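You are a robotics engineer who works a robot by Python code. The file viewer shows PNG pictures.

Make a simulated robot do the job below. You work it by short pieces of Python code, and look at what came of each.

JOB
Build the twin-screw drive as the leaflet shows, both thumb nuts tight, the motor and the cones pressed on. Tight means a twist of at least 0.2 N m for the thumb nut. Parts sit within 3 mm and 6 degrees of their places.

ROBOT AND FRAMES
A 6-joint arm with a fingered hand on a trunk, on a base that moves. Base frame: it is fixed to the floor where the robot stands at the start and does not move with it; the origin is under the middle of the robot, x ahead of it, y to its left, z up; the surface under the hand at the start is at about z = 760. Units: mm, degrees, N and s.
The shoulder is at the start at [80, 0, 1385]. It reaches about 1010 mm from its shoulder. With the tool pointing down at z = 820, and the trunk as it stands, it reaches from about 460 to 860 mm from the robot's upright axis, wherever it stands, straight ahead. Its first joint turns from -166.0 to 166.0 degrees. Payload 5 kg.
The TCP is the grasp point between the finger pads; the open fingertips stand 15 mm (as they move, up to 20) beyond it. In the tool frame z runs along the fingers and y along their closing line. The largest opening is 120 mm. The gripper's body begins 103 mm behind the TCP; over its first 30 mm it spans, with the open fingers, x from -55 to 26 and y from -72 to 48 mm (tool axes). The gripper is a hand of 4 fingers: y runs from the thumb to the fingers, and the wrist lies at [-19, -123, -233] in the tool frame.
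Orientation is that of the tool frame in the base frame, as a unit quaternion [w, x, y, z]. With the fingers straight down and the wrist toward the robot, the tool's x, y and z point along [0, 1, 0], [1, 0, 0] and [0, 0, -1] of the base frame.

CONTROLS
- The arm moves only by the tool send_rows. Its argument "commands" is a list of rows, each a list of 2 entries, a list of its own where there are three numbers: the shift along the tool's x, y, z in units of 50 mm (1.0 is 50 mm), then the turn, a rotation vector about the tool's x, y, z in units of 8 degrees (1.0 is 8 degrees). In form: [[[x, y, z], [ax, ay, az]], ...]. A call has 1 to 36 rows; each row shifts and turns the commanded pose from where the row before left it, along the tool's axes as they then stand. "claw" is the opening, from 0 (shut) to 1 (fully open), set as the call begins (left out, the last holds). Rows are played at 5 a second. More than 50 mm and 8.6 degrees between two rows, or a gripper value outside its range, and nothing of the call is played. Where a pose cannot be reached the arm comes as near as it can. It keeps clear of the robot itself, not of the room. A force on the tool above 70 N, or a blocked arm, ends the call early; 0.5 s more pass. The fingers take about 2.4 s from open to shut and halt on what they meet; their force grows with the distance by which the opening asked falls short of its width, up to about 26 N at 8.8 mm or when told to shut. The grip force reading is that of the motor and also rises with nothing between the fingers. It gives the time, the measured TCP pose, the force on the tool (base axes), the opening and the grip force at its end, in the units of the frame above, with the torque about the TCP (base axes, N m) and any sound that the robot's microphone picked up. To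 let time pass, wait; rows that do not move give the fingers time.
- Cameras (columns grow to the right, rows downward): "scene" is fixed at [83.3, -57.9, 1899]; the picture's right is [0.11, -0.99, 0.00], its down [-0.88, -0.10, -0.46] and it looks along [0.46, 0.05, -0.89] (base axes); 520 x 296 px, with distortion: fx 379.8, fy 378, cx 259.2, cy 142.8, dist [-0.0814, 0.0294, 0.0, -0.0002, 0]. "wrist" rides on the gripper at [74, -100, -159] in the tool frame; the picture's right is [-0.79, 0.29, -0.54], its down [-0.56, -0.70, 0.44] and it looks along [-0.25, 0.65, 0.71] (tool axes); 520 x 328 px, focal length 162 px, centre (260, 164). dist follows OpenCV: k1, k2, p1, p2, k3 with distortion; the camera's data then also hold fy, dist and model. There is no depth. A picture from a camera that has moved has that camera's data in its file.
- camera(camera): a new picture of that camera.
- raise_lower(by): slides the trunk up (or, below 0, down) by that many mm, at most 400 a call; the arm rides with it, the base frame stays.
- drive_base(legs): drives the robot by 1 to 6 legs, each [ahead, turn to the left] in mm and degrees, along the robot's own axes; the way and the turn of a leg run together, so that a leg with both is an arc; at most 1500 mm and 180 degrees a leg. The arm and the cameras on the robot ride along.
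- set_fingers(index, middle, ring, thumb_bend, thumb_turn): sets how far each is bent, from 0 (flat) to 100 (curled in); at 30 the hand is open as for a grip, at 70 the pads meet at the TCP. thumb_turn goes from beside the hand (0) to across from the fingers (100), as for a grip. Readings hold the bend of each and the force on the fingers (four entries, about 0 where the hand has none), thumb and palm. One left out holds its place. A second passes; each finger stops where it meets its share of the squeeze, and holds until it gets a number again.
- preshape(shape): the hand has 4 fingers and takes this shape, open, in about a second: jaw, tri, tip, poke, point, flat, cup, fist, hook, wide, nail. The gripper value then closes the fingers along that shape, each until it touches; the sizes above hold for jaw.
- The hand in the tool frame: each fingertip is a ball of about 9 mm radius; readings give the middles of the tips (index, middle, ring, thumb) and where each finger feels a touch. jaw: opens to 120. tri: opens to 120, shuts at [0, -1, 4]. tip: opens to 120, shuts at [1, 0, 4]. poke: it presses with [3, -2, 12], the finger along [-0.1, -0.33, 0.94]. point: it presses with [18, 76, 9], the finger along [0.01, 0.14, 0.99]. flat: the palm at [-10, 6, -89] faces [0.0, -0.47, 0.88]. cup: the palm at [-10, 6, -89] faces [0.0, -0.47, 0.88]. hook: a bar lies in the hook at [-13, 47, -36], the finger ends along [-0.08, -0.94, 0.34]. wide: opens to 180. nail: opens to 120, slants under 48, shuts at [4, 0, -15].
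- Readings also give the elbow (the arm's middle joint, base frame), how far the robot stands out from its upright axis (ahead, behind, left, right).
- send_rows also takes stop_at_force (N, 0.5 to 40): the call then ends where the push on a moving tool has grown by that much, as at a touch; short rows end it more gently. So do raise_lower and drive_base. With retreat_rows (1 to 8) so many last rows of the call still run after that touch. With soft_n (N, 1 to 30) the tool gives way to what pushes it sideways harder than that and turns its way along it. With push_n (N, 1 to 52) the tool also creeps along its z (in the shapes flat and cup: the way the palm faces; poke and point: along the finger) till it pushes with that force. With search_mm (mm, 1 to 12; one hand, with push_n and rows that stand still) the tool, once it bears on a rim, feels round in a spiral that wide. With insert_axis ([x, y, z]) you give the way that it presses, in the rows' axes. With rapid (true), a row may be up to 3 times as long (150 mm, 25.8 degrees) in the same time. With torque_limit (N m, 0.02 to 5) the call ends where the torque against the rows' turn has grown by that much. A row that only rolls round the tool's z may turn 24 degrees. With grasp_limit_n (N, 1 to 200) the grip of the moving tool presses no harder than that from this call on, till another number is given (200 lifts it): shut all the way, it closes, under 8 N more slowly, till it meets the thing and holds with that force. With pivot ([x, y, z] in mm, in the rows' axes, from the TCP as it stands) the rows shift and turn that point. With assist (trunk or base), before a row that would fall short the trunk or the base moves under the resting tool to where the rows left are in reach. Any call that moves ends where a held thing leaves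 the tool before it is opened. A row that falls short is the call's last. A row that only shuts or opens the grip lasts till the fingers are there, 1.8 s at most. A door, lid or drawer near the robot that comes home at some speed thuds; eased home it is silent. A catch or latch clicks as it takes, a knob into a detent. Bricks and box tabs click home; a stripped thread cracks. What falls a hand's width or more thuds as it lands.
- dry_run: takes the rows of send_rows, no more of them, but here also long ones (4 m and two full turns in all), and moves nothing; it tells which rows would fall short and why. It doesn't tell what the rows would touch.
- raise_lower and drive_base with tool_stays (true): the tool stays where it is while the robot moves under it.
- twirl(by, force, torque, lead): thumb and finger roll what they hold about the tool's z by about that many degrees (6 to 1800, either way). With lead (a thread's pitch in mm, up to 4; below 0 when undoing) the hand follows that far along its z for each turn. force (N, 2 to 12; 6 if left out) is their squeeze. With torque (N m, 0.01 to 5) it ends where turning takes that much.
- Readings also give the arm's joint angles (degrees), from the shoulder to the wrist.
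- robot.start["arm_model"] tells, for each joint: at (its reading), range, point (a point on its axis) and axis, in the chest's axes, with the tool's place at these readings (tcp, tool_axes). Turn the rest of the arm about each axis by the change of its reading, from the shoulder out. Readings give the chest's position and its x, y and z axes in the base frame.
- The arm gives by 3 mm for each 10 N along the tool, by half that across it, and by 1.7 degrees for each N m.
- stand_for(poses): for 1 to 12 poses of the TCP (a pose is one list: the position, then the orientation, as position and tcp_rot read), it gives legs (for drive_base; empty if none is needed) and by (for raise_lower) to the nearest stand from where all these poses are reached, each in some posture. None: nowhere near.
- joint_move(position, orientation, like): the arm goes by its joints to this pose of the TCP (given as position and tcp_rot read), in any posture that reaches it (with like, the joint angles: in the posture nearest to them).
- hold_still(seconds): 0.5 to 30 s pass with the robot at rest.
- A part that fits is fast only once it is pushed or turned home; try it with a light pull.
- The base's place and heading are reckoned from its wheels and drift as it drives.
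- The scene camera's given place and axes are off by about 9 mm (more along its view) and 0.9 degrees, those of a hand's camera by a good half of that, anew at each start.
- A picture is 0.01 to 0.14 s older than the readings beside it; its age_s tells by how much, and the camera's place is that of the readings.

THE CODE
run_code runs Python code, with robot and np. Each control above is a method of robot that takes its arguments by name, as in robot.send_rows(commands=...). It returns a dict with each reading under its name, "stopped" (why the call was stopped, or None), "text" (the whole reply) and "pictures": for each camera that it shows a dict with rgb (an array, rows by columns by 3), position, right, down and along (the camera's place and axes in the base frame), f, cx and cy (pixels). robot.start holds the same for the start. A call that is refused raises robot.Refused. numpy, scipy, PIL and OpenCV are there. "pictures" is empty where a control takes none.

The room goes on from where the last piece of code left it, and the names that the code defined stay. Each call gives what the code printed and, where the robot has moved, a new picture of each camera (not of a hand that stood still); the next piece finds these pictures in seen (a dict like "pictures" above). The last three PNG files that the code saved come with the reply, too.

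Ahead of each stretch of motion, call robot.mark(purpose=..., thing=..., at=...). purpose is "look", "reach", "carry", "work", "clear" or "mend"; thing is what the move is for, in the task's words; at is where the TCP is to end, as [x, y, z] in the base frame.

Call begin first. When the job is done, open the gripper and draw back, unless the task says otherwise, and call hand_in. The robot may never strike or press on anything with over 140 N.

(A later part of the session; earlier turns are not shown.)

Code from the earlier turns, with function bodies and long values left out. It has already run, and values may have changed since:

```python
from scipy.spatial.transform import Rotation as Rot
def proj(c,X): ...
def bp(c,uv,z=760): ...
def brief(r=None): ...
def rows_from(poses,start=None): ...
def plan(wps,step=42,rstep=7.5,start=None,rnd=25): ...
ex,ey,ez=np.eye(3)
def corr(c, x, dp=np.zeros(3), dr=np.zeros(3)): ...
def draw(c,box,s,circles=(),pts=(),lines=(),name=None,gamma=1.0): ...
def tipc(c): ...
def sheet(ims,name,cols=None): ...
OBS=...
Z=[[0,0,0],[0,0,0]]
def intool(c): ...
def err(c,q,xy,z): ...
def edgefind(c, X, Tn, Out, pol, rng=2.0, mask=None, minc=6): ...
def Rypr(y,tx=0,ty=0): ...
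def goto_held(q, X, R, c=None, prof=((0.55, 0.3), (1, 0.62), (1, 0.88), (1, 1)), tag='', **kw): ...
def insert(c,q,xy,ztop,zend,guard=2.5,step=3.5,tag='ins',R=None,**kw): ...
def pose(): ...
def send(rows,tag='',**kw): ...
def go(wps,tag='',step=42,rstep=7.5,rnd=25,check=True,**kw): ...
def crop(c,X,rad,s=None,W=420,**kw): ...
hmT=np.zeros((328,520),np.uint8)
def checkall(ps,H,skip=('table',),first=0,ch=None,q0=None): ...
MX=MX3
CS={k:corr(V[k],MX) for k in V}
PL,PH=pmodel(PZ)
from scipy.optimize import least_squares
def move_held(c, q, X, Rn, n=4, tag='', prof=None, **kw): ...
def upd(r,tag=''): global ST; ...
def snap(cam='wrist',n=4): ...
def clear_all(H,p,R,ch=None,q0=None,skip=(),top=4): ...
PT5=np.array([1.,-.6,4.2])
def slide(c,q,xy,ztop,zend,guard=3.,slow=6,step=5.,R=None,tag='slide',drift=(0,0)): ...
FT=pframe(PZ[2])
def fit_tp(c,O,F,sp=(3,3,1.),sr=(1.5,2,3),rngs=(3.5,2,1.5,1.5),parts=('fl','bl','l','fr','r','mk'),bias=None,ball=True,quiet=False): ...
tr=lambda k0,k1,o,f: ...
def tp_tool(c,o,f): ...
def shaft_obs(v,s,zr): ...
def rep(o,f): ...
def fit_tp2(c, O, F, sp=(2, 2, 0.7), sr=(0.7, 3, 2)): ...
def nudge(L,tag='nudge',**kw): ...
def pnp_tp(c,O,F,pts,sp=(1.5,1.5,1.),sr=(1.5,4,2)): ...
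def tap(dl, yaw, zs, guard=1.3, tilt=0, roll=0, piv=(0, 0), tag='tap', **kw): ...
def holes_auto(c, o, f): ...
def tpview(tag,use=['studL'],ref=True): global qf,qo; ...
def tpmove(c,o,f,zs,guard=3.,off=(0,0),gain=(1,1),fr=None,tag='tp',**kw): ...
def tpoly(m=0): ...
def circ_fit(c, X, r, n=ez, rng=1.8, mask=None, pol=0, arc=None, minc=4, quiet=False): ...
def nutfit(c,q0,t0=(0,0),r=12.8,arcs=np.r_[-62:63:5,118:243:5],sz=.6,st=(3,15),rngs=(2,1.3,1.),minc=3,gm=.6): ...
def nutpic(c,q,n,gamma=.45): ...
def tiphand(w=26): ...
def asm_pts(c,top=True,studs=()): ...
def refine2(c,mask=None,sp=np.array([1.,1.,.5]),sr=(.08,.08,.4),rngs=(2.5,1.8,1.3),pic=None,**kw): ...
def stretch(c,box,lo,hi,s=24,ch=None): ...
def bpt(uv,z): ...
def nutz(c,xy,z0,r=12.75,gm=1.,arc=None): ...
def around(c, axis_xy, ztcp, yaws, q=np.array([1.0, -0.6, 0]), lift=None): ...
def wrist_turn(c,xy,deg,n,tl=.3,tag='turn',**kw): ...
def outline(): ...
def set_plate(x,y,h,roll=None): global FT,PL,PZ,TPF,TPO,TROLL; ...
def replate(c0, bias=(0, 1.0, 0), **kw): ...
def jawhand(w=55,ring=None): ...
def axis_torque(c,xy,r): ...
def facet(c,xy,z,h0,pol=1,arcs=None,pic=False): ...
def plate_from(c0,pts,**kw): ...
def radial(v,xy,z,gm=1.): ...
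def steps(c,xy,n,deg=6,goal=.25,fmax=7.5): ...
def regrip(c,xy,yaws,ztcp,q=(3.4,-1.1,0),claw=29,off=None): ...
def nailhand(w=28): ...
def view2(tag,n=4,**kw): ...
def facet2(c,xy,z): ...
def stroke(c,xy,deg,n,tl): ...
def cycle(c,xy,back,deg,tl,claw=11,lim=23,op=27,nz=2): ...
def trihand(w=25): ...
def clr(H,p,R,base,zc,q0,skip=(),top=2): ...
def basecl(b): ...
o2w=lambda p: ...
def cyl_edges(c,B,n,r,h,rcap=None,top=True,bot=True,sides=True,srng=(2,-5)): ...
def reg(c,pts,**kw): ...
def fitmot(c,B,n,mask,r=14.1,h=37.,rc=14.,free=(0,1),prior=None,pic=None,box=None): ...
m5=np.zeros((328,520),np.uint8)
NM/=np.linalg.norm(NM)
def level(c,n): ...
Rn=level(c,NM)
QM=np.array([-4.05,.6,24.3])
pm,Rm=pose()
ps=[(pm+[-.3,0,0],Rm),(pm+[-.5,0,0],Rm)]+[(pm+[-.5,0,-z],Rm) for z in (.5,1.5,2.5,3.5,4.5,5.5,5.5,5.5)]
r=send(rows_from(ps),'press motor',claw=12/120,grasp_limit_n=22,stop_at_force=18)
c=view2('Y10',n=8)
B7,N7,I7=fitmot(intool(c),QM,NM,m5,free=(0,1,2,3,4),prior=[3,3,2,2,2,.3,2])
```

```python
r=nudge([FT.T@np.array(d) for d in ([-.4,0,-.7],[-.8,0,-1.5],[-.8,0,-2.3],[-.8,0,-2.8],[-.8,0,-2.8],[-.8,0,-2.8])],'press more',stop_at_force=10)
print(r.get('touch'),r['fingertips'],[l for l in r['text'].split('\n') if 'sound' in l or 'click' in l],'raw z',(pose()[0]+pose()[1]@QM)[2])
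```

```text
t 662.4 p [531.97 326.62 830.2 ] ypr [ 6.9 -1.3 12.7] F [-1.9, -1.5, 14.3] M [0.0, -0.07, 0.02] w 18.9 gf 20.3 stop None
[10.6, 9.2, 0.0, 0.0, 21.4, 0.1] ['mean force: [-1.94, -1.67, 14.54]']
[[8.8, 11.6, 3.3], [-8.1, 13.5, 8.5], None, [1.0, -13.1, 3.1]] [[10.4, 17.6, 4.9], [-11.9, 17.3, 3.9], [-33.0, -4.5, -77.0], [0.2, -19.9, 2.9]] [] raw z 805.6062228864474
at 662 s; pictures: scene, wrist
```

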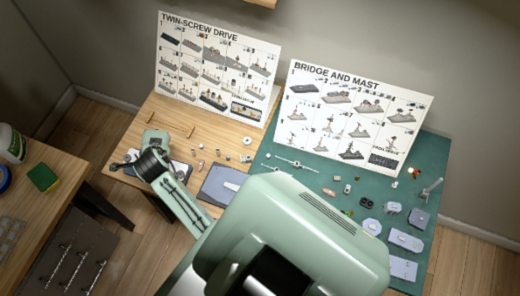

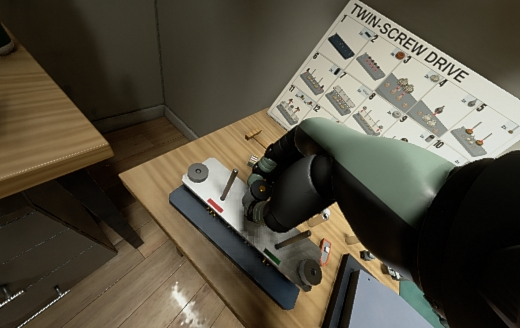

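```python
r=nudge([FT.T@np.array(d) for d in ([0,0,3],[0,0,6],[0,0,8.5],[0,0,10.3],[0,0,10.3],[0,0,10.3],[0,0,10.3])],'pull test')
print(r.get('touch'),'raw z',(pose()[0]+pose()[1]@QM)[2])
```

```text
t 663.8 p [529.87 326.47 829.8 ] ypr [ 6.8 -0.9 12.5] F [-0.9, -0.8, -2.9] M [-0.03, -0.04, -0.01] w 18.4 gf 19.7 stop None
[10.4, 7.9, 0.1, 0.0, 18.0, 0.0] ['mean force: [-0.75, -0.04, -2.02]']
[[8.8, 12.1, 4.0], [-7.4, 13.3, 7.4], None, [1.4, -13.7, 2.2]] raw z 805.2062228864473
at 664 s; pictures: scene, wrist
```

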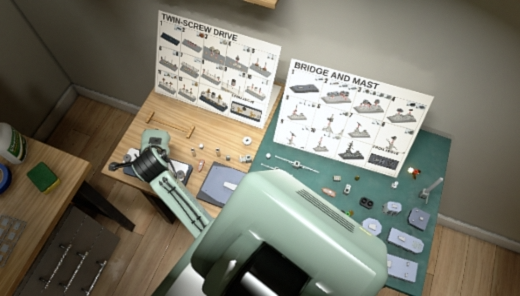

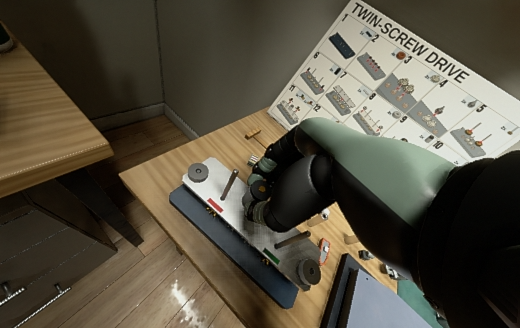

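```python
r=nudge([FT.T@np.array(d) for d in ([0,0,1],[0,0,1.8],[0,0,1.8],[0,0,1.8],[0,0,1.8])],'pull test 2')
print(r.get('touch'),'raw z',(pose()[0]+pose()[1]@QM)[2])
```

```text
t 664.9 p [529.87 326.57 830.2 ] ypr [ 6.8 -0.8 12.4] F [-0.8, -2.0, -7.9] M [-0.08, -0.06, -0.02] w 18.4 gf 18.8 stop None
[9.5, 8.7, 0.0, 0.1, 17.3, 0.1] ['mean force: [-1.11, -1.23, -6.91]']
[[9.8, 12.6, 4.0], [-8.4, 13.0, 8.3], None, [0.8, -13.2, 3.4]] raw z 805.6062228864474
at 665 s; pictures: scene, wrist
```

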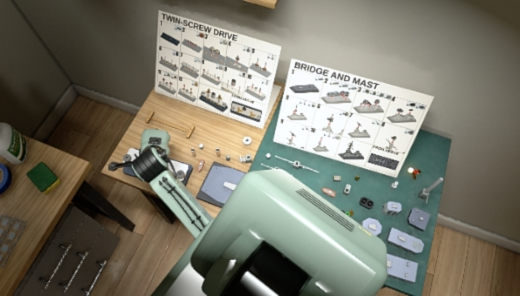

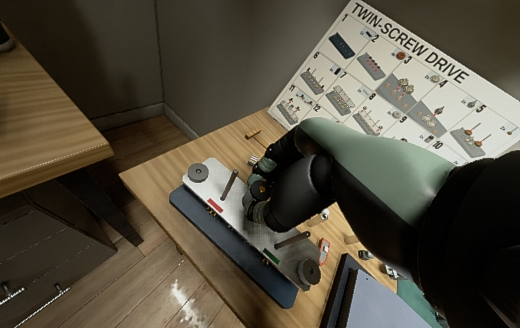

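```python
OBS.pop('pinions',None); OBS['motor']=(*PL['pin'],14.2,845.5)
SL1=np.array([581.3,209.8]); SL2=np.array([590.2,129.4])
for nm,X,w,skip,q0 in (('sl1',np.r_[SL1,790],30,('sl1','table'),[-60,6,0,110,0,-80,0]),('sl2',np.r_[SL2,790],30,('sl2','sl1','table'),[-55,6,0,110,0,-80,0]),('shL',np.r_[PL['shL'],836],24,('sh1','table','tp'),[-75,10,0,110,0,-80,0]),('shR',np.r_[PL['shR'],836],24,('sh2','table','tp'),[-75,10,0,110,0,-80,0])):
    print(nm)
    for yaw in (-30,-15,0,15,30,45,60,75,90,110):
        R=Rypr(yaw); cl,q,e=clear_all(tiphand(w),X-R@PT5,R,q0=q0,skip=skip,top=2); print('  ',yaw,cl,q.round()[[0,3,5,6]],round(e,1))
```

```text
sl1
   -30 [(-0.6, 'dome'), (8.7, 'tp')] [ -76.   99. -101.   65.] 0.0
   -15 [(2.7, 'dome'), (6.9, 'tp')] [-74. 105. -94.  52.] 0.0
   0 [(6.3, 'dome'), (7.4, 'tp')] [-71. 108. -87.  37.] 0.0
   15 [(11.1, 'dome'), (11.1, 'tp')] [-67. 110. -82.  20.] 0.0
   30 [(10.6, 'boat2'), (16.3, 'dome')] [-62. 111. -80.   2.] 0.0
   45 [(8.0, 'boat2'), (21.4, 'dome')] [-58. 109. -81. -15.] 0.0
   60 [(7.7, 'boat2'), (24.8, 'dome')] [-54. 106. -84. -32.] 0.0
   75 [(9.1, 'boat2'), (19.4, 'dome')] [-52. 101. -90. -47.] 0.0
   90 [(13.7, 'boat2'), (13.7, 'dome')] [-50.  95. -96. -60.] 0.0
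   110 [(6.5, 'dome'), (19.2, 'boat2')] [ -50.   86. -105.  -78.] 0.0
sl2
   -30 [(5.3, 'slab'), (14.9, 'deck')] [-68. 108. -99.  58.] 0.0
   -15 [(4.8, 'slab'), (11.8, 'deck')] [-65. 112. -91.  43.] 0.0
   0 [(5.6, 'slab'), (12.5, 'deck')] [-61. 115. -85.  28.] 0.0
   15 [(8.1, 'slab'), (15.2, 'deck')] [-56. 116. -81.  10.] 0.0
   30 [(11.5, 'sbox'), (12.2, 'slab')] [-51. 115. -81.  -8.] 0.0
   45 [(7.1, 'sbox'), (16.8, 'slab')] [-47. 113. -84. -25.] 0.0
   60 [(2.5, 'sbox'), (22.1, 'slab')] [-43. 109. -89. -40.] 0.0
   75 [(1.7, 'sbox'), (24.5, 'brack')] [-42. 104. -95. -54.] 0.0
   90 [(1.7, 'sbox'), (23.5, 'brack')] [ -41.   98. -102.  -67.] 0.0
   110 [(5.5, 'sbox'), (17.1, 'slab')] [ -42.   89. -111.  -83.] 0.0
shL
   -30 [(1.7, 'motor'), (28.4, 'studL')] [ -92.   86. -111.   77.] 0.0
   -15 [(8.3, 'motor'), (32.0, 'studL')] [ -92.   93. -104.   64.] 0.0
   0 [(13.8, 'motor'), (27.8, 'studL')] [-90.  98. -97.  50.] 0.0
   15 [(18.5, 'motor'), (23.6, 'studL')] [-87. 103. -91.  36.] 0.0
   30 [(19.6, 'motor'), (19.8, 'studL')] [-83. 105. -87.  20.] 0.0
   45 [(14.2, 'motor'), (16.6, 'studL')] [-79. 106. -85.   4.] 0.0
   60 [(8.5, 'motor'), (13.5, 'studL')] [-75. 104. -85. -12.] 0.0
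   75 [(1.6, 'motor'), (12.3, 'studL')] [-72. 101. -88. -28.] 0.0
   90 [(-5.2, 'motor'), (13.1, 'studL')] [-70.  96. -92. -42.] 0.0
   110 [(-9.3, 'motor'), (17.2, 'studL')] [-68.  87. -99. -61.] 0.0
shR
   -30 [(27.2, 'studR'), (42.2, 'motor')] [ -89.  104. -114.   70.] 0.0
   -15 [(31.4, 'studR'), (36.7, 'motor')] [ -88.  110. -107.   57.] 0.0
   0 [(28.7, 'studR'), (29.5, 'motor')] [ -86.  115. -100.   44.] 0.0
   15 [(22.3, 'motor'), (24.0, 'studR')] [-82. 118. -94.  30.] 0.0
   30 [(16.3, 'motor'), (19.6, 'studR')] [-77. 119. -90.  14.] 0.0
   45 [(12.7, 'motor'), (15.7, 'studR')] [-72. 119. -88.  -2.] 0.0
   60 [(12.1, 'studR'), (12.6, 'motor')] [-68. 117. -90. -18.] 0.0
   75 [(10.7, 'studR'), (15.9, 'motor')] [-64. 114. -94. -32.] 0.0
   90 [(11.6, 'studR'), (21.7, 'motor')] [-62. 109. -99. -46.] 0.0
   110 [(16.1, 'studR'), (26.4, 'motor')] [ -61.  101. -107.  -63.] 0.0
at 665 s; pictures: none, as the robot has not moved
```

```python
robot.mark(purpose='clear',thing='motor',at=[570,255,905])
r=nudge([FT.T@np.array(d) for d in ([0,0,-2.8],[0,0,-2.8])],'relax')
r=send([Z],'open',claw=38/120,grasp_limit_n=10); print(r['finger forces'],r['fingertips'])
if max(r['finger forces'])>.5: r=send([Z,Z],'open2'); print(r['finger forces'])
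p0,R0_=pose(); RS=Rypr(22)
wps=[(p0+[0,0,45],R0_),(p0+[14,-12,72],Rypr(10,0,8)),([575,245,900],RS)]
ps=plan(wps,rnd=15); m,e=checkall(ps,trihand(38),skip=('table','tp','plate'))
print(clear_all(tiphand(120),np.array([575,245,900.]),RS)[0])
if m>3 and e<1 and max(r['finger forces'])<.5:
    r=go(wps,'leave motor',rnd=15)
    c=view2('Y11',n=6)
    sheet([crop(c,np.r_[PL['pin'],825],45,W=700,gamma=.7,circles=[(np.r_[PL['pin'],805.1],14.1),(np.r_[PL['pin'],842.8],14),(np.r_[PL['shL'],874.4],3),(np.r_[PL['shR'],874.4],3)]),crop(c,np.r_[SL1,780],45,W=700,gamma=.7,circles=[(np.r_[SL1,760],6.7),(np.r_[SL1,800.5],6.7)])],'a.png')
```

```text
t 665.4 p [530.16 326.36 829.9 ] ypr [ 6.7 -0.9 12.5] F [-2.3, -2.6, -3.0] M [-0.07, 0.0, -0.01] w 18.4 gf 19.3 stop None
[9.7, 10.5, 0.0, 0.0, 18.4, 0.0] []
t 667.1 p [530.07 326.57 829.9 ] ypr [ 6.8 -0.8 12.4] F [-0.9, 0.0, -0.4] M [0.0, 0.01, -0.01] w 37.7 gf 0.1 stop None
[0.1, 0.0, 0.0, 0.0, 0.1, 0.1] [[12.5, 28.5, 4.7], [-11.1, 28.3, 4.3], [-33.3, -8.0, -66.4], [0.4, -28.4, 4.3]]
ik 0.0 j6 98 n 6 motor:3 motor:23 sh2:30 sh2:29 sh2:45 sh2:56
[(48.8, 'sh2'), (68.0, 'studR'), (80.5, 'tp'), (101.1, 'motor')]
t 668.7 p [577.48 246.78 899.6 ] ypr [22.2  0.3  0.1] F [-0.8, -0.1, 0.2] M [0.01, 0.01, 0.0] w 37.7 gf 0.2 stop None
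refine2 [-0.62  0.67  0.07  0.03  0.01 -0.02] 172 med px 0.06 sd [0.18 0.25 0.35]
at 669 s; pictures: scene, wrist, a.png
```

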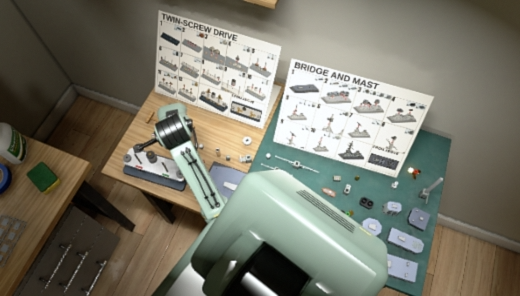

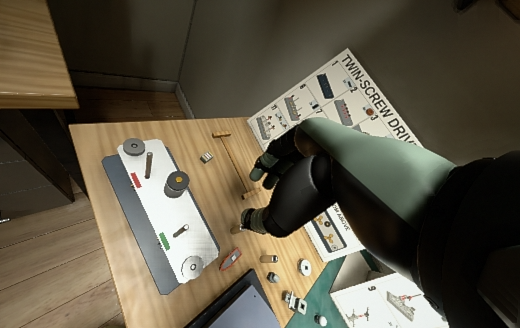

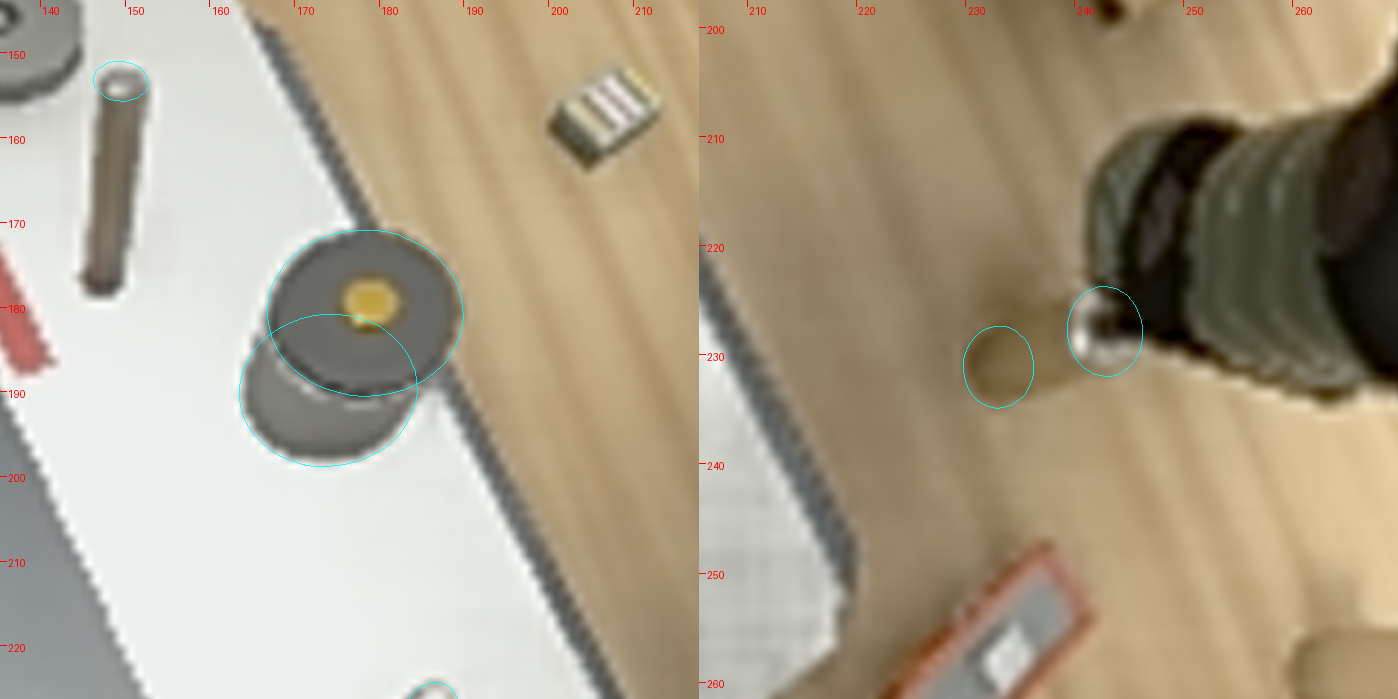

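```python
z0=np.zeros((328,520),np.uint8)
B,N,I=fitmot(c,np.r_[PL['pin'],805.1],ez,z0,h=37.7,free=(0,1,4),prior=[3,3,2,2,3,.3,2],box=(156,164,198,206)); print(B,B[:2]-PL['pin'])
def shaftfit(cs,k,z0=812,z1=870):
    # foot and top offsets of a shaft from its two side edges in several views
    x=np.zeros(4); P0=np.array(PL[k])
    for rng in (1.8,1.2):
        D=[]
        for cc,mask in cs:
            v=cc['position'][:2]-P0; v/=np.linalg.norm(v); b=np.array([-v[1],v[0],0]); zs=np.arange(z0,z1,2.); t=(zs-805)/69.4
            C=np.c_[P0+np.outer(1-t,x[:2])+np.outer(t,x[2:]),zs]
            for s_ in (1,-1):
                u,nn,ok=edgefind(cc,C+s_*3*b,np.tile(ez,(len(zs),1)),np.tile(s_*b,(len(zs),1)),0,rng=rng,mask=mask,minc=10); D.append((cc,s_*b,zs[ok],u[ok],nn[ok]))
        def f(y):
            E=[]
            for cc,b,zs,u,nn in D:
                t=(zs-805)/69.4; E.append(((proj(cc,np.c_[P0+np.outer(1-t,y[:2])+np.outer(t,y[2:4]),zs]+(3+y[4])*b)-u)*nn).sum(1)/.4)
            e=np.concatenate(E); return np.r_[np.sign(e)*np.sqrt(np.log1p(e*e)),y[:2]/.4,y[2:4]/1.5,y[4]/.3]
        s=least_squares(f,np.r_[x,0]); x=s.x[:4]
    print(k,s.x.round(2),len(s.fun),'sd',np.sqrt(np.diag(np.linalg.inv(s.jac.T@s.jac))).round(2)); return P0+x[2:]
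for k_ in ('shL','shR'):
    shaftfit([(CS[t],hmT) for t in ('Y7','Y8','Y11')],k_)
    shaftfit([(CS[t],hmT) for t in ('Y9','Y10','Y11')],k_)
robot.mark(purpose='reach',thing='first sleeve',at=[*SL1.round(0).tolist(),795])
r=upd(robot.preshape(shape='tip'),'tip'); brief(r)
hov=np.r_[SL1,826]-RS@PT5
ps=plan([(hov+[0,4,30],RS),(hov,RS)],step=24); print(checkall(ps,tiphand(100),skip=('table',)),checkall(ps,tiphand(32),skip=('table',)))
```

```text
fit [ 2.13  1.57  0.    0.   -5.67  0.    0.  ] [18, 17, 26] sd [0.3  0.21 0.89]
[534.29013374 329.45308199 799.42682622] [2.13233746 1.56510158]
shL [ 0.3   0.06  0.57 -0.02 -0.19] 179 sd [0.19 0.13 0.19 0.13 0.04]
shL [ 0.28  0.02  0.71  0.18 -0.19] 179 sd [0.19 0.12 0.18 0.11 0.04]
shR [-0.42  0.05 -0.69  0.31 -0.33] 140 sd [0.21 0.15 0.27 0.14 0.05]
shR [-0.39  0.06 -0.61  0.3  -0.31] 136 sd [0.19 0.15 0.24 0.14 0.05]
t 669.6 p [577.58 246.97 899.7 ] ypr [22.   0.2  0.1] F [-0.4, -0.5, -0.5] M [0.04, 0.03, 0.0] w 117.4 gf 0.1 stop None
ik 0.0 j6 96 n 5 sh2:51 studR:50 tp:39 tp:28 tp:22
ik 0.0 j6 96 n 5 sh2:59 tp:60 sl1:43 sl1:28 sl1:20
(22.6, np.float64(2.874828255626291e-13)) (20.2, np.float64(2.874828255626291e-13))
at 670 s; pictures: scene, wrist
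```

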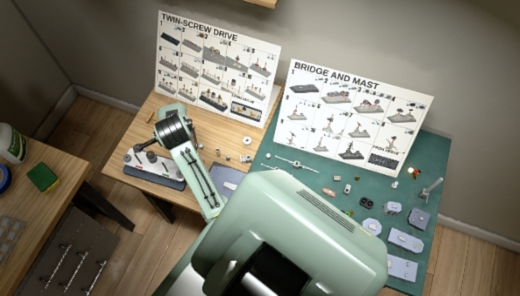

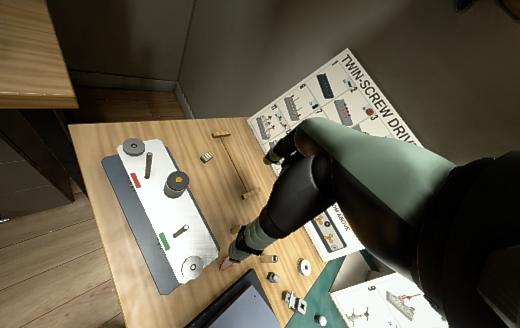

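```python
r=send(rows_from(ps)+[Z],'to sleeve 1',claw=32/120,grasp_limit_n=10); print(r['fingertips'])
c=corr(snap(n=6),MX); CS['Y12']=c
sheet([crop(c,np.r_[SL1,785],22,W=700,gamma=.8),crop(c,np.r_[SL1,785],22,W=700,gamma=.8,circles=[(np.r_[SL1,760],6.7),(np.r_[SL1,800.5],6.7),(np.r_[SL1,800.5],3.6)]+tipc(c))],'a.png')
```

```text
t 671.3 p [579.38 207.02 831.6 ] ypr [22.   0.3  0.2] F [-0.1, -0.6, 0.5] M [-0.02, -0.01, 0.02] w 38.1 gf 4.6 stop None
[[0.3, 26.9, 4.7], [-12.1, -4.0, -55.9], [-32.7, -8.2, -64.9], [-0.1, -29.5, 3.5]]
at 671 s; pictures: scene, wrist, a.png
```

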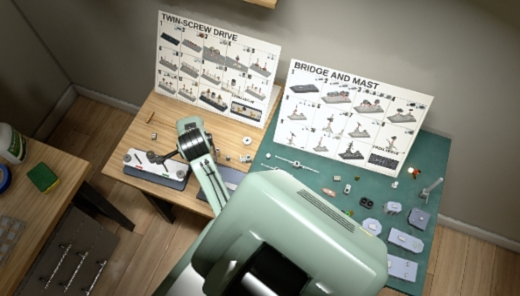

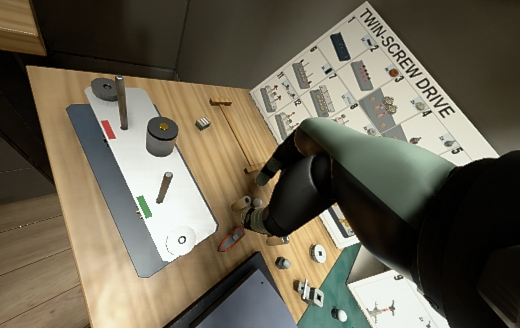

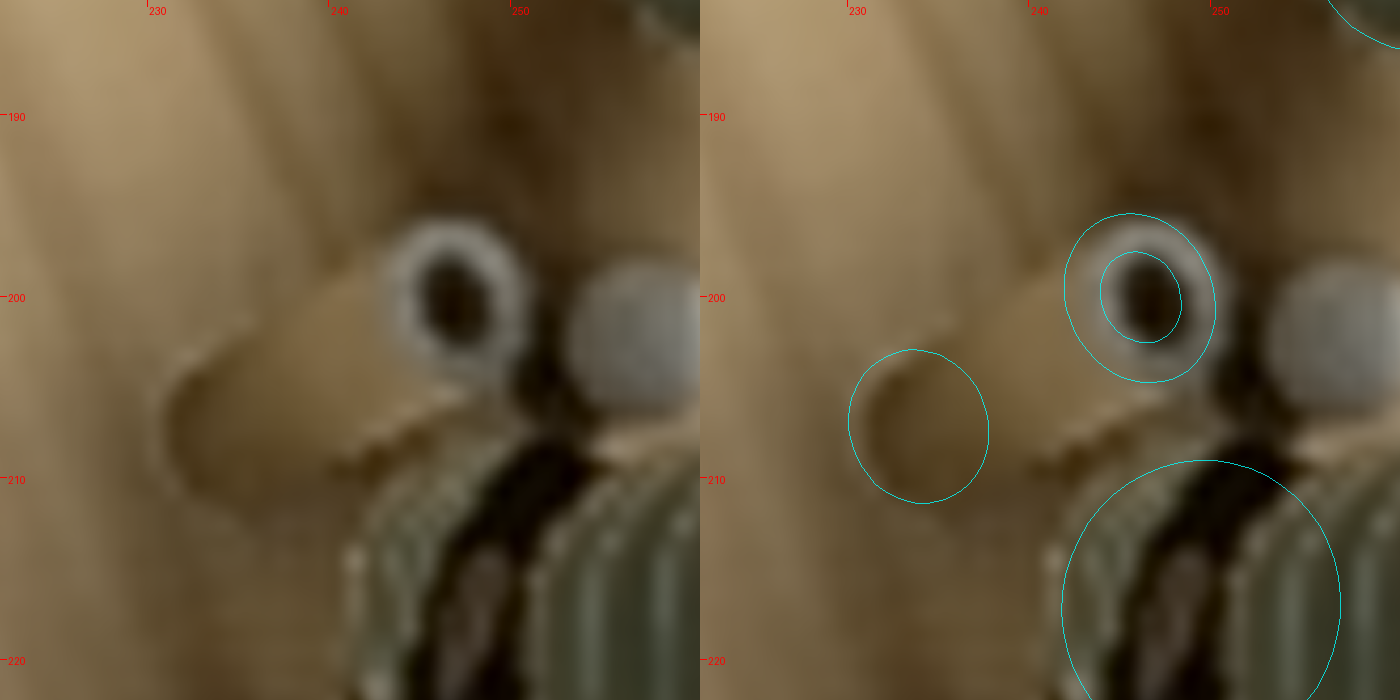

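```python
Xh=circ_fit(c,np.r_[bp(c,(246.9,200.2),800.5)],3.4,pol=1,rng=1.2); Xo=circ_fit(c,Xh,6.7,pol=-1,rng=1.2,arc=np.arange(-60,130,8.)); print(Xh,Xo)
Xb=circ_fit(c,np.r_[Xh[:2],760],6.6,pol=1,rng=1.2,arc=np.arange(90,230,8.)); print(Xb)
k=refine2(c,sp=np.array([2,2,.7]),rngs=(3.5,2.5,1.8,1.3)); CS['Y12r']=k
for k_ in ('shL','shR'): shaftfit([(CS[t],hmT) for t in ('Y7','Y9','Y11','Y12r')],k_)
SL1=Xh[:2].copy(); PS=np.array([.3,-.9,4.2])
r=goto_held(PS,np.r_[SL1,788.5],pose()[1],c,prof=((.6,.2),(1,.5),(1,.8),(1,1),(1,1)),tag='down',stop_at_force=4); print(r['fingertips'],r['finger forces'])
c=corr(snap(n=6),MX); CS['Y13']=c
Xh=circ_fit(c,np.r_[SL1,800.5],3.4,pol=1,rng=1.5); print(Xh,c['Rt'].T@(np.r_[Xh[:2],788.5]-c['tcp']))
sheet([crop(c,np.r_[SL1,785],22,W=700,gamma=.8),crop(c,np.r_[SL1,785],22,W=700,gamma=.8,circles=[(np.r_[Xh[:2],760],6.7),(Xh,6.7),(Xh,3.6)]+tipc(c))],'a.png')
```

```text
circle [ 0.1  -0.23] 45 0.09
circle [-0.17 -0.24] 24 0.09
[582.06676312 208.73302186 800.5       ] [581.89216564 208.49125459 800.5       ]
circle [-0.2 -0.4] 18 0.04
[581.86575293 208.32967011 760.        ]
refine2 [0.03 1.03 0.59 0.04 0.07 0.11] 168 med px 0.09 sd [0.11 0.17 0.3 ]
shL [ 0.21  0.02  0.03  0.01 -0.14] 235 sd [0.12 0.12 0.12 0.11 0.03]
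shR [-0.21 -0.1   0.02  0.16 -0.21] 185 sd [0.11 0.09 0.14 0.1  0.03]
t 673.3 p [583.41 208.23 793.2 ] ypr [22.1  0.3  0.1] F [-0.4, -0.6, 0.6] M [-0.03, -0.03, -0.02] w 32.7 gf 0.0 stop None
[[0.9, 24.9, 4.5], [-10.7, -4.5, -56.4], [-32.7, -8.2, -64.9], [0.7, -25.8, 2.8]] [0.0, 0.0, 0.1, 0.0, 0.1, 0.0]
circle [0.55 0.55] 33 0.11
[582.6201993  209.27881557 800.5       ] [ 1.12858891 -0.39089593  4.75030029]
at 673 s; pictures: scene, wrist, a.png
```

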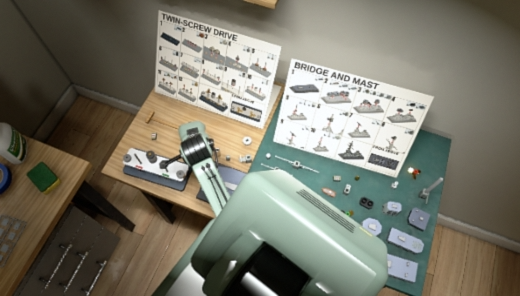

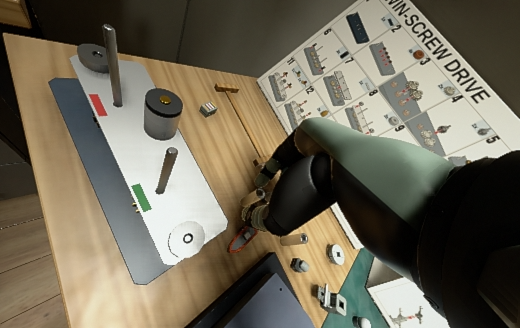

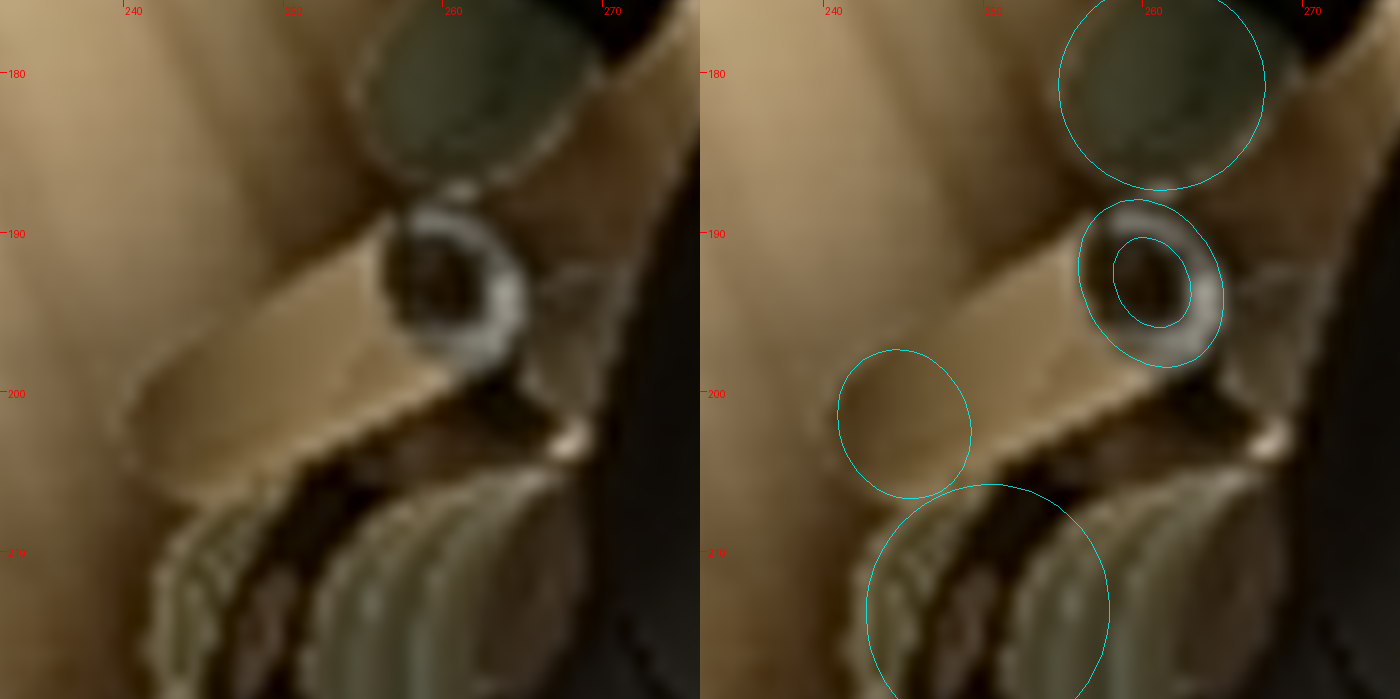

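```python
r=send([[[.3/50,0,0],[0,0,0]],Z,Z,Z],'grip sleeve',claw=6/120,grasp_limit_n=10); print(r['fingertips'],r['finger forces'],r.get('touch'))
c=corr(snap(n=6),MX); CS['Y14']=c
QS_=c['Rt'].T@(np.r_[SL1+[.3,.3],760]-c['tcp']); NS_=c['Rt'].T@ez; print(QS_,NS_)
box=(232,178,274,220)
sheet([draw(intool(c),box,16,gamma=.8),draw(intool(c),box,16,gamma=.8,circles=[(QS_,6.7,NS_),(QS_+40.5*NS_,6.7,NS_),(QS_+40.5*NS_,3.5,NS_)])],'a.png')
```

```text
t 675.2 p [583.51 208.23 793.6 ] ypr [22.   0.3  0.1] F [-0.2, 0.4, 0.0] M [-0.02, -0.03, -0.01] w 11.2 gf 9.8 stop None
[[1.4, 11.3, 3.9], [-11.5, -4.3, -64.6], [-32.8, -7.7, -73.4], [-1.7, -13.7, 2.4]] [7.9, 0.0, 0.0, 0.1, 8.0, 0.0] [[1.5, 4.5, 3.2], None, None, [0.2, -7.0, 2.5]]
[ 0.86203916 -0.65394822 33.68253827] [ 0.00406152 -0.00451784 -0.99993786]
at 675 s; pictures: scene, wrist, a.png
```

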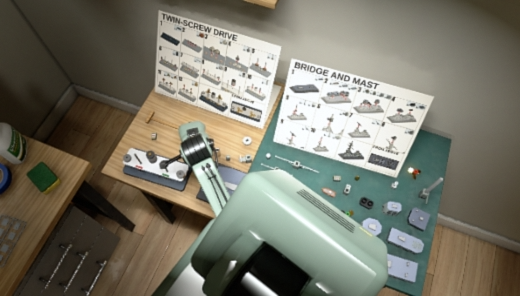

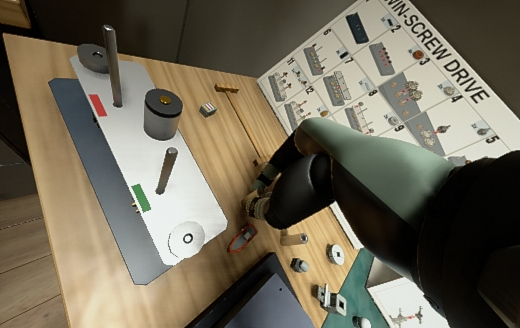

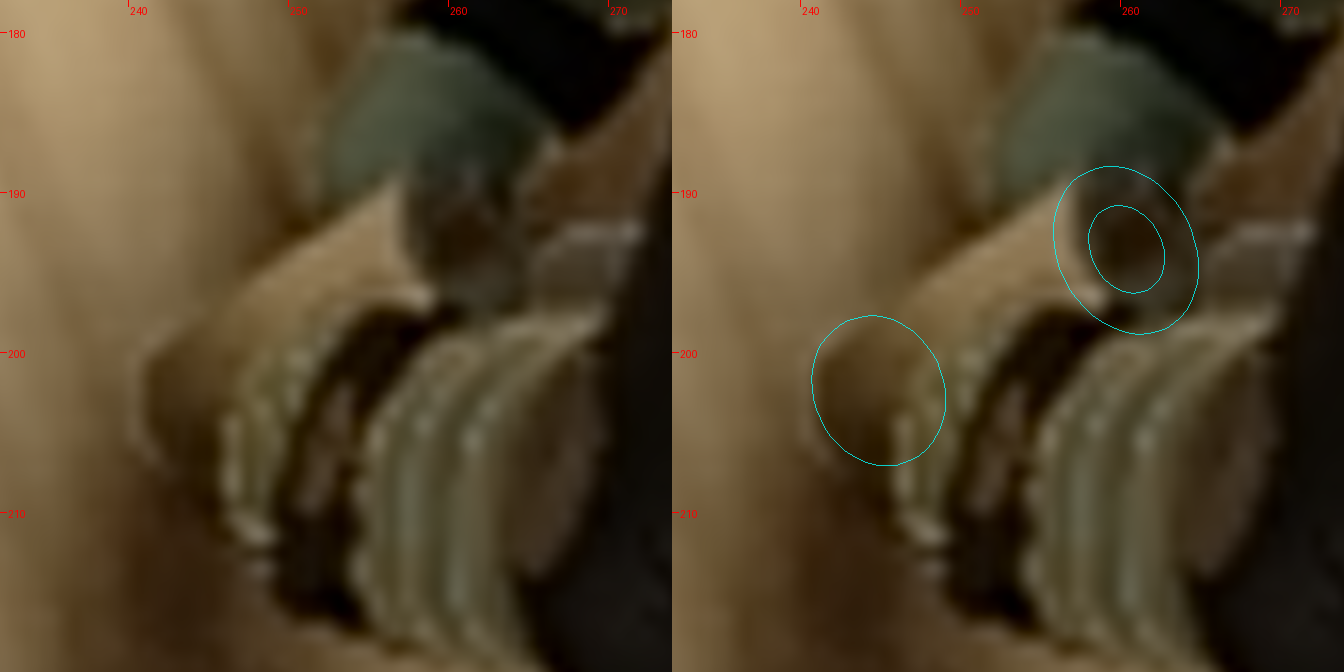

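```python
OBS.pop('sl1',None); p0,R0_=pose()
Hs_=np.r_[tiphand(12),[np.r_[QS_+NS_*z,7] for z in (6,15,25)]]
hov=np.r_[PL['shL'],882]-R0_@QS_
wps=[(p0+[0,0,40],R0_),([570,270,905],R0_),(hov+[8,-12,10],R0_),(hov,R0_)]
ps=plan(wps,step=36,rnd=20); m,e=checkall(ps,Hs_,skip=('table',))
if m>5 and e<1:
    robot.mark(purpose='carry',thing='first sleeve',at=(np.r_[PL['shL'],805]-R0_@QS_).round(0).tolist())
    r=go(wps,'carry sleeve',step=36,rnd=20); print(r['fingertips'],r['finger forces'],r.get('touch'))
    c=view2('Y15',n=8)
    sheet([draw(intool(c),box,16,gamma=.8),draw(intool(c),box,16,gamma=.8,circles=[(QS_,6.7,NS_),(QS_+40.5*NS_,6.7,NS_),(QS_+40.5*NS_,3.5,NS_)])],'a.png')
    draw(c,(190,170,290,260),10,gamma=.8,name='b.png',circles=[(np.r_[PL['shL'],874.4],3),(np.r_[PL['shL'],805],3)])
    print(err(c,QS_,PL['shL'],874.4))
```

```text
ik 0.0 j6 101 n 9 dome:18 dome:36 tp:48 sh2:50 sh2:47 motor:35 sh1:29 sh1:13 sh1:6
t 677.4 p [514.12 364.34 916.5 ] ypr [22.   0.1 -0.1] F [0.0, 0.4, -0.7] M [-0.02, 0.01, 0.01] w 11.1 gf 9.7 stop None
[[1.4, 11.3, 3.9], [-10.9, -3.9, -69.0], [-33.0, -5.5, -78.0], [0.0, -14.0, 3.4]] [7.4, 0.0, 0.0, 0.0, 7.4, 0.1] [[1.9, 4.8, 3.9], None, None, [0.2, -6.8, 2.5]]
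refine2 [-0.7  -0.01  0.63  0.01  0.02  0.12] 145 med px 0.12 sd [0.25 0.29 0.42]
[ 1.6703552  -0.6972344  -8.52424034]
at 677 s; pictures: scene, wrist, a.png, b.png
```

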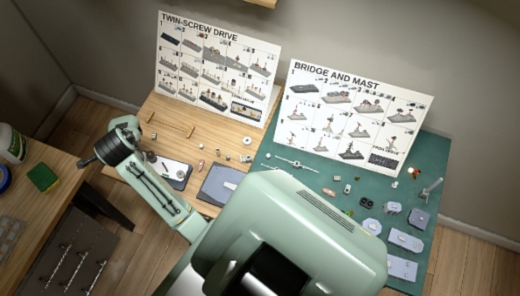

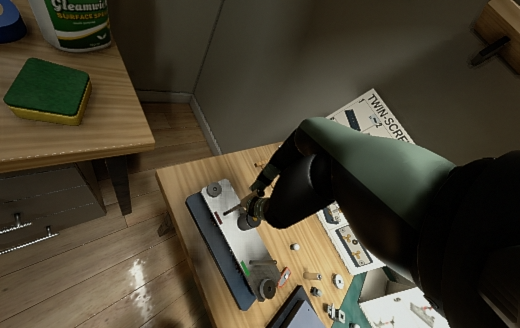

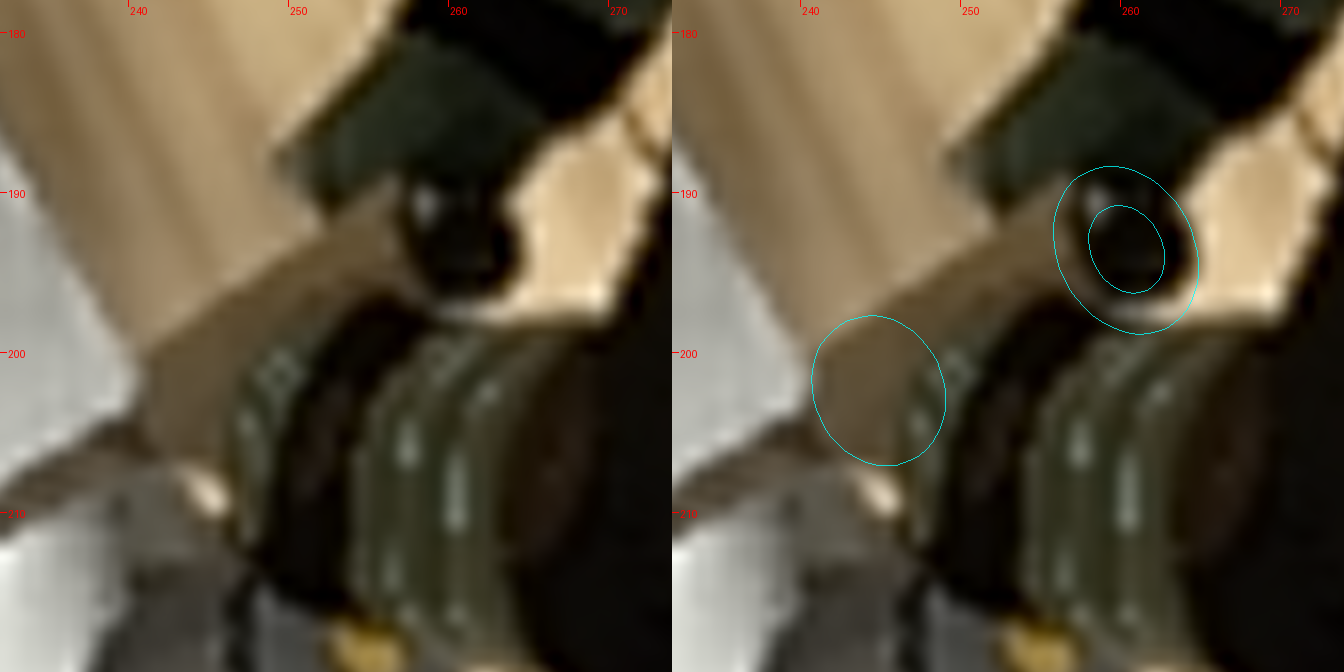

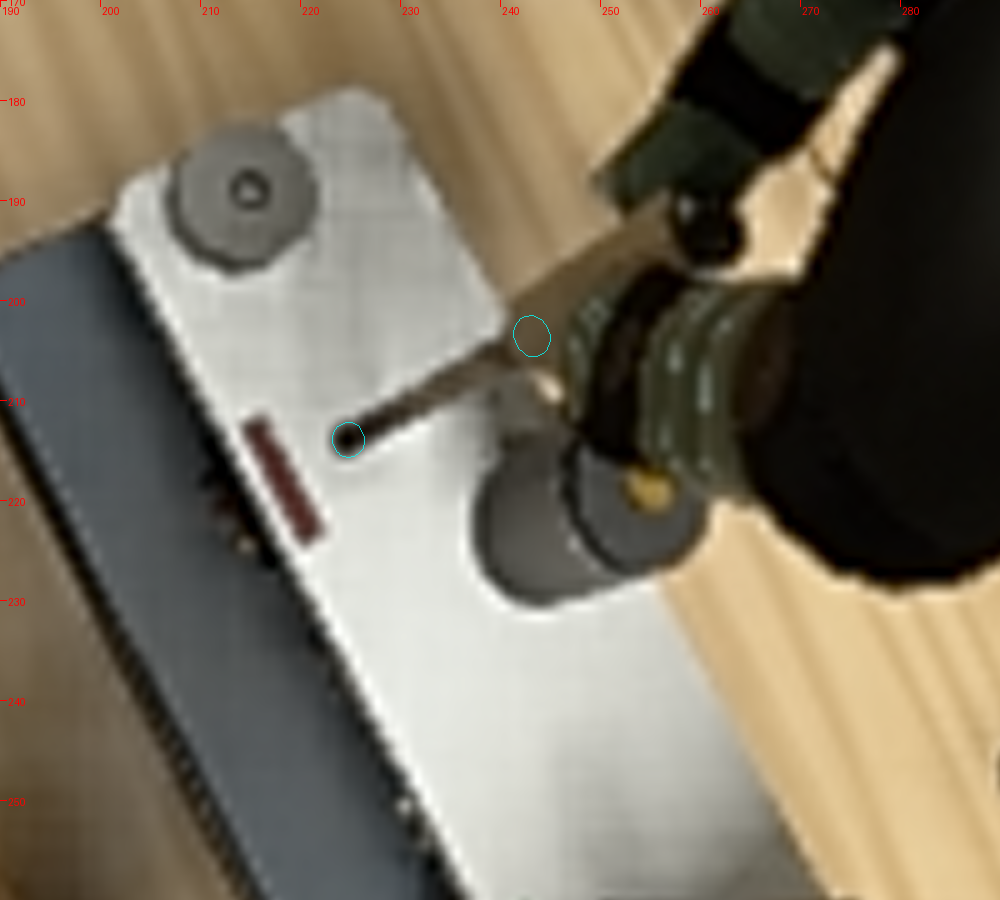

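```python
r=slide(c,QS_,PL['shL'],874.4,804.5,guard=3,slow=6,step=6,tag='sleeve L')
c=view2('Y16',n=6); print(err(c,QS_,PL['shL'],805.1),'raw z',(pose()[0]+pose()[1]@QS_)[2])
sheet([draw(intool(c),(222,168,284,230),11,gamma=.8),draw(intool(c),(222,168,284,230),11,gamma=.8,circles=[(QS_,6.7,NS_),(QS_+40.5*NS_,6.7,NS_),(QS_+40.5*NS_,3.5,NS_)])],'a.png')
```

```text
offset [ 1.67 -0.7  -8.52]
t 681.6 p [516.57 362.08 839.  ] ypr [22.   0.1  0.2] F [-1.3, -0.5, 1.6] M [0.01, -0.01, -0.05] w 10.8 gf 10.1 stop stopped in row 15: the force on the tool changed by as much as was asked; the commanded pose now lies on the row's line, as far along as the tool got
[[1.7, 4.9, 3.4], None, None, [1.3, -7.2, 2.7]] [7.9, 0.1, 0.0, 0.0, 8.5, 0.0]
refine2 [-0.22  0.59  0.49  0.01 -0.01  0.15] 124 med px 0.13 sd [0.17 0.21 0.3 ]
[-1.0476389  -0.47416991  0.09984825] raw z 805.3185745165946
at 682 s; pictures: scene, wrist, a.png
```

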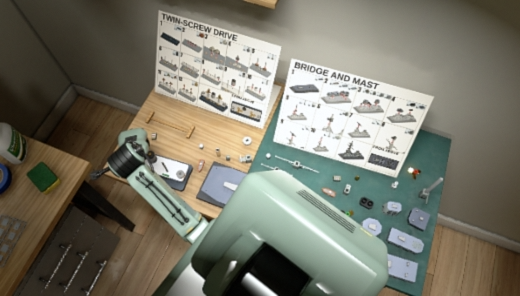

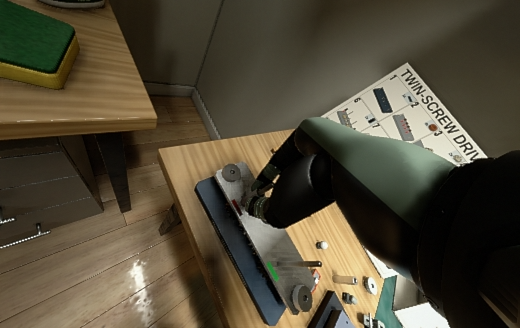

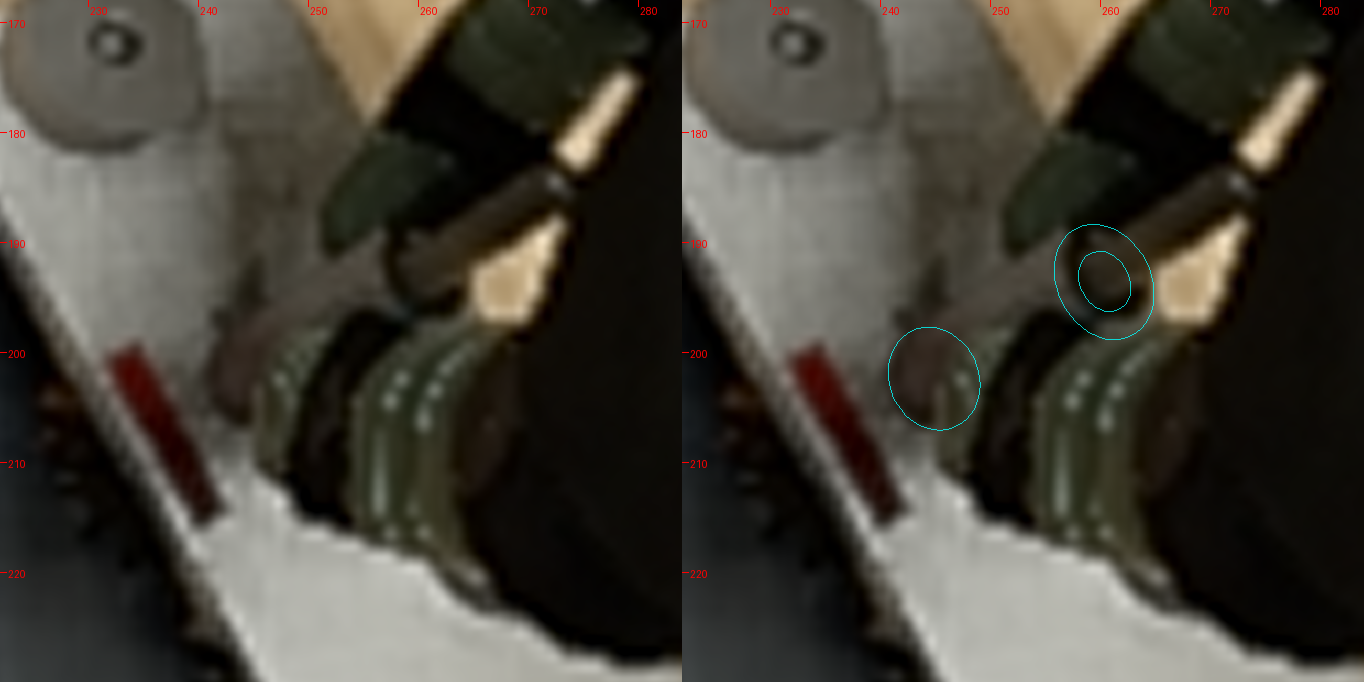

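```python
robot.mark(purpose='clear',thing='first sleeve',at=[525,345,897])
r=send([Z],'open',claw=31/120); print(r['finger forces'],r['fingertips'])
if max(r['finger forces'])>.5: r=send([Z,Z],'open2'); print(r['finger forces'])
OBS['slL']=(*PL['shL'],6.7,846)
p0,R0_=pose(); hov=np.r_[SL2+[.7,-1],826]-RS@PS
wps=[(p0+[0,0,38],R0_),(p0+[12,-20,62],RS),([565,250,895],RS),(hov+[0,8,25],RS),(hov,RS)]
ps=plan(wps,rnd=15); m,e=checkall(ps,tiphand(31),skip=('table',))
if m>2.5 and e<1 and max(r['finger forces'])<.5:
    robot.mark(purpose='reach',thing='second sleeve',at=[*SL2.round(0).tolist(),793])
    r=go(wps,'to sleeve 2',rnd=15); print(r['fingertips'])
    c=corr(snap(n=6),MX); CS['Y17']=c
    sheet([crop(c,np.r_[SL2,785],22,W=700,gamma=.8),crop(c,np.r_[SL2,785],22,W=700,gamma=.8,circles=[(np.r_[SL2,760],6.7),(np.r_[SL2,800.5],6.7),(np.r_[SL2,800.5],3.6)]+tipc(c))],'a.png')
```

```text
t 683.3 p [517.37 362.26 837.9 ] ypr [22.   0.1  0.2] F [1.0, 1.2, 0.3] M [0.01, -0.03, -0.03] w 32.8 gf 0.0 stop None
[0.1, 0.0, 0.1, 0.0, 0.0, 0.0] [[0.5, 25.2, 4.6], [-11.3, -5.5, -57.1], [-33.0, -9.1, -65.9], [0.1, -25.2, 3.0]]
ik 0.0 j6 97 n 9 slL:9 sh1:21 sh2:28 sh2:29 sh2:56 tp:66 sl2:54 sl2:35 sl2:21
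t 685.6 p [591.44 129.93 828.7 ] ypr [22.   0.   0.3] F [0.1, 0.1, -0.4] M [-0.02, -0.01, 0.0] w 32.8 gf 0.1 stop None
[[0.5, 25.2, 4.6], [-11.4, -4.9, -56.0], [-32.9, -8.3, -66.2], [0.1, -25.2, 3.0]]
at 686 s; pictures: scene, wrist, a.png
```

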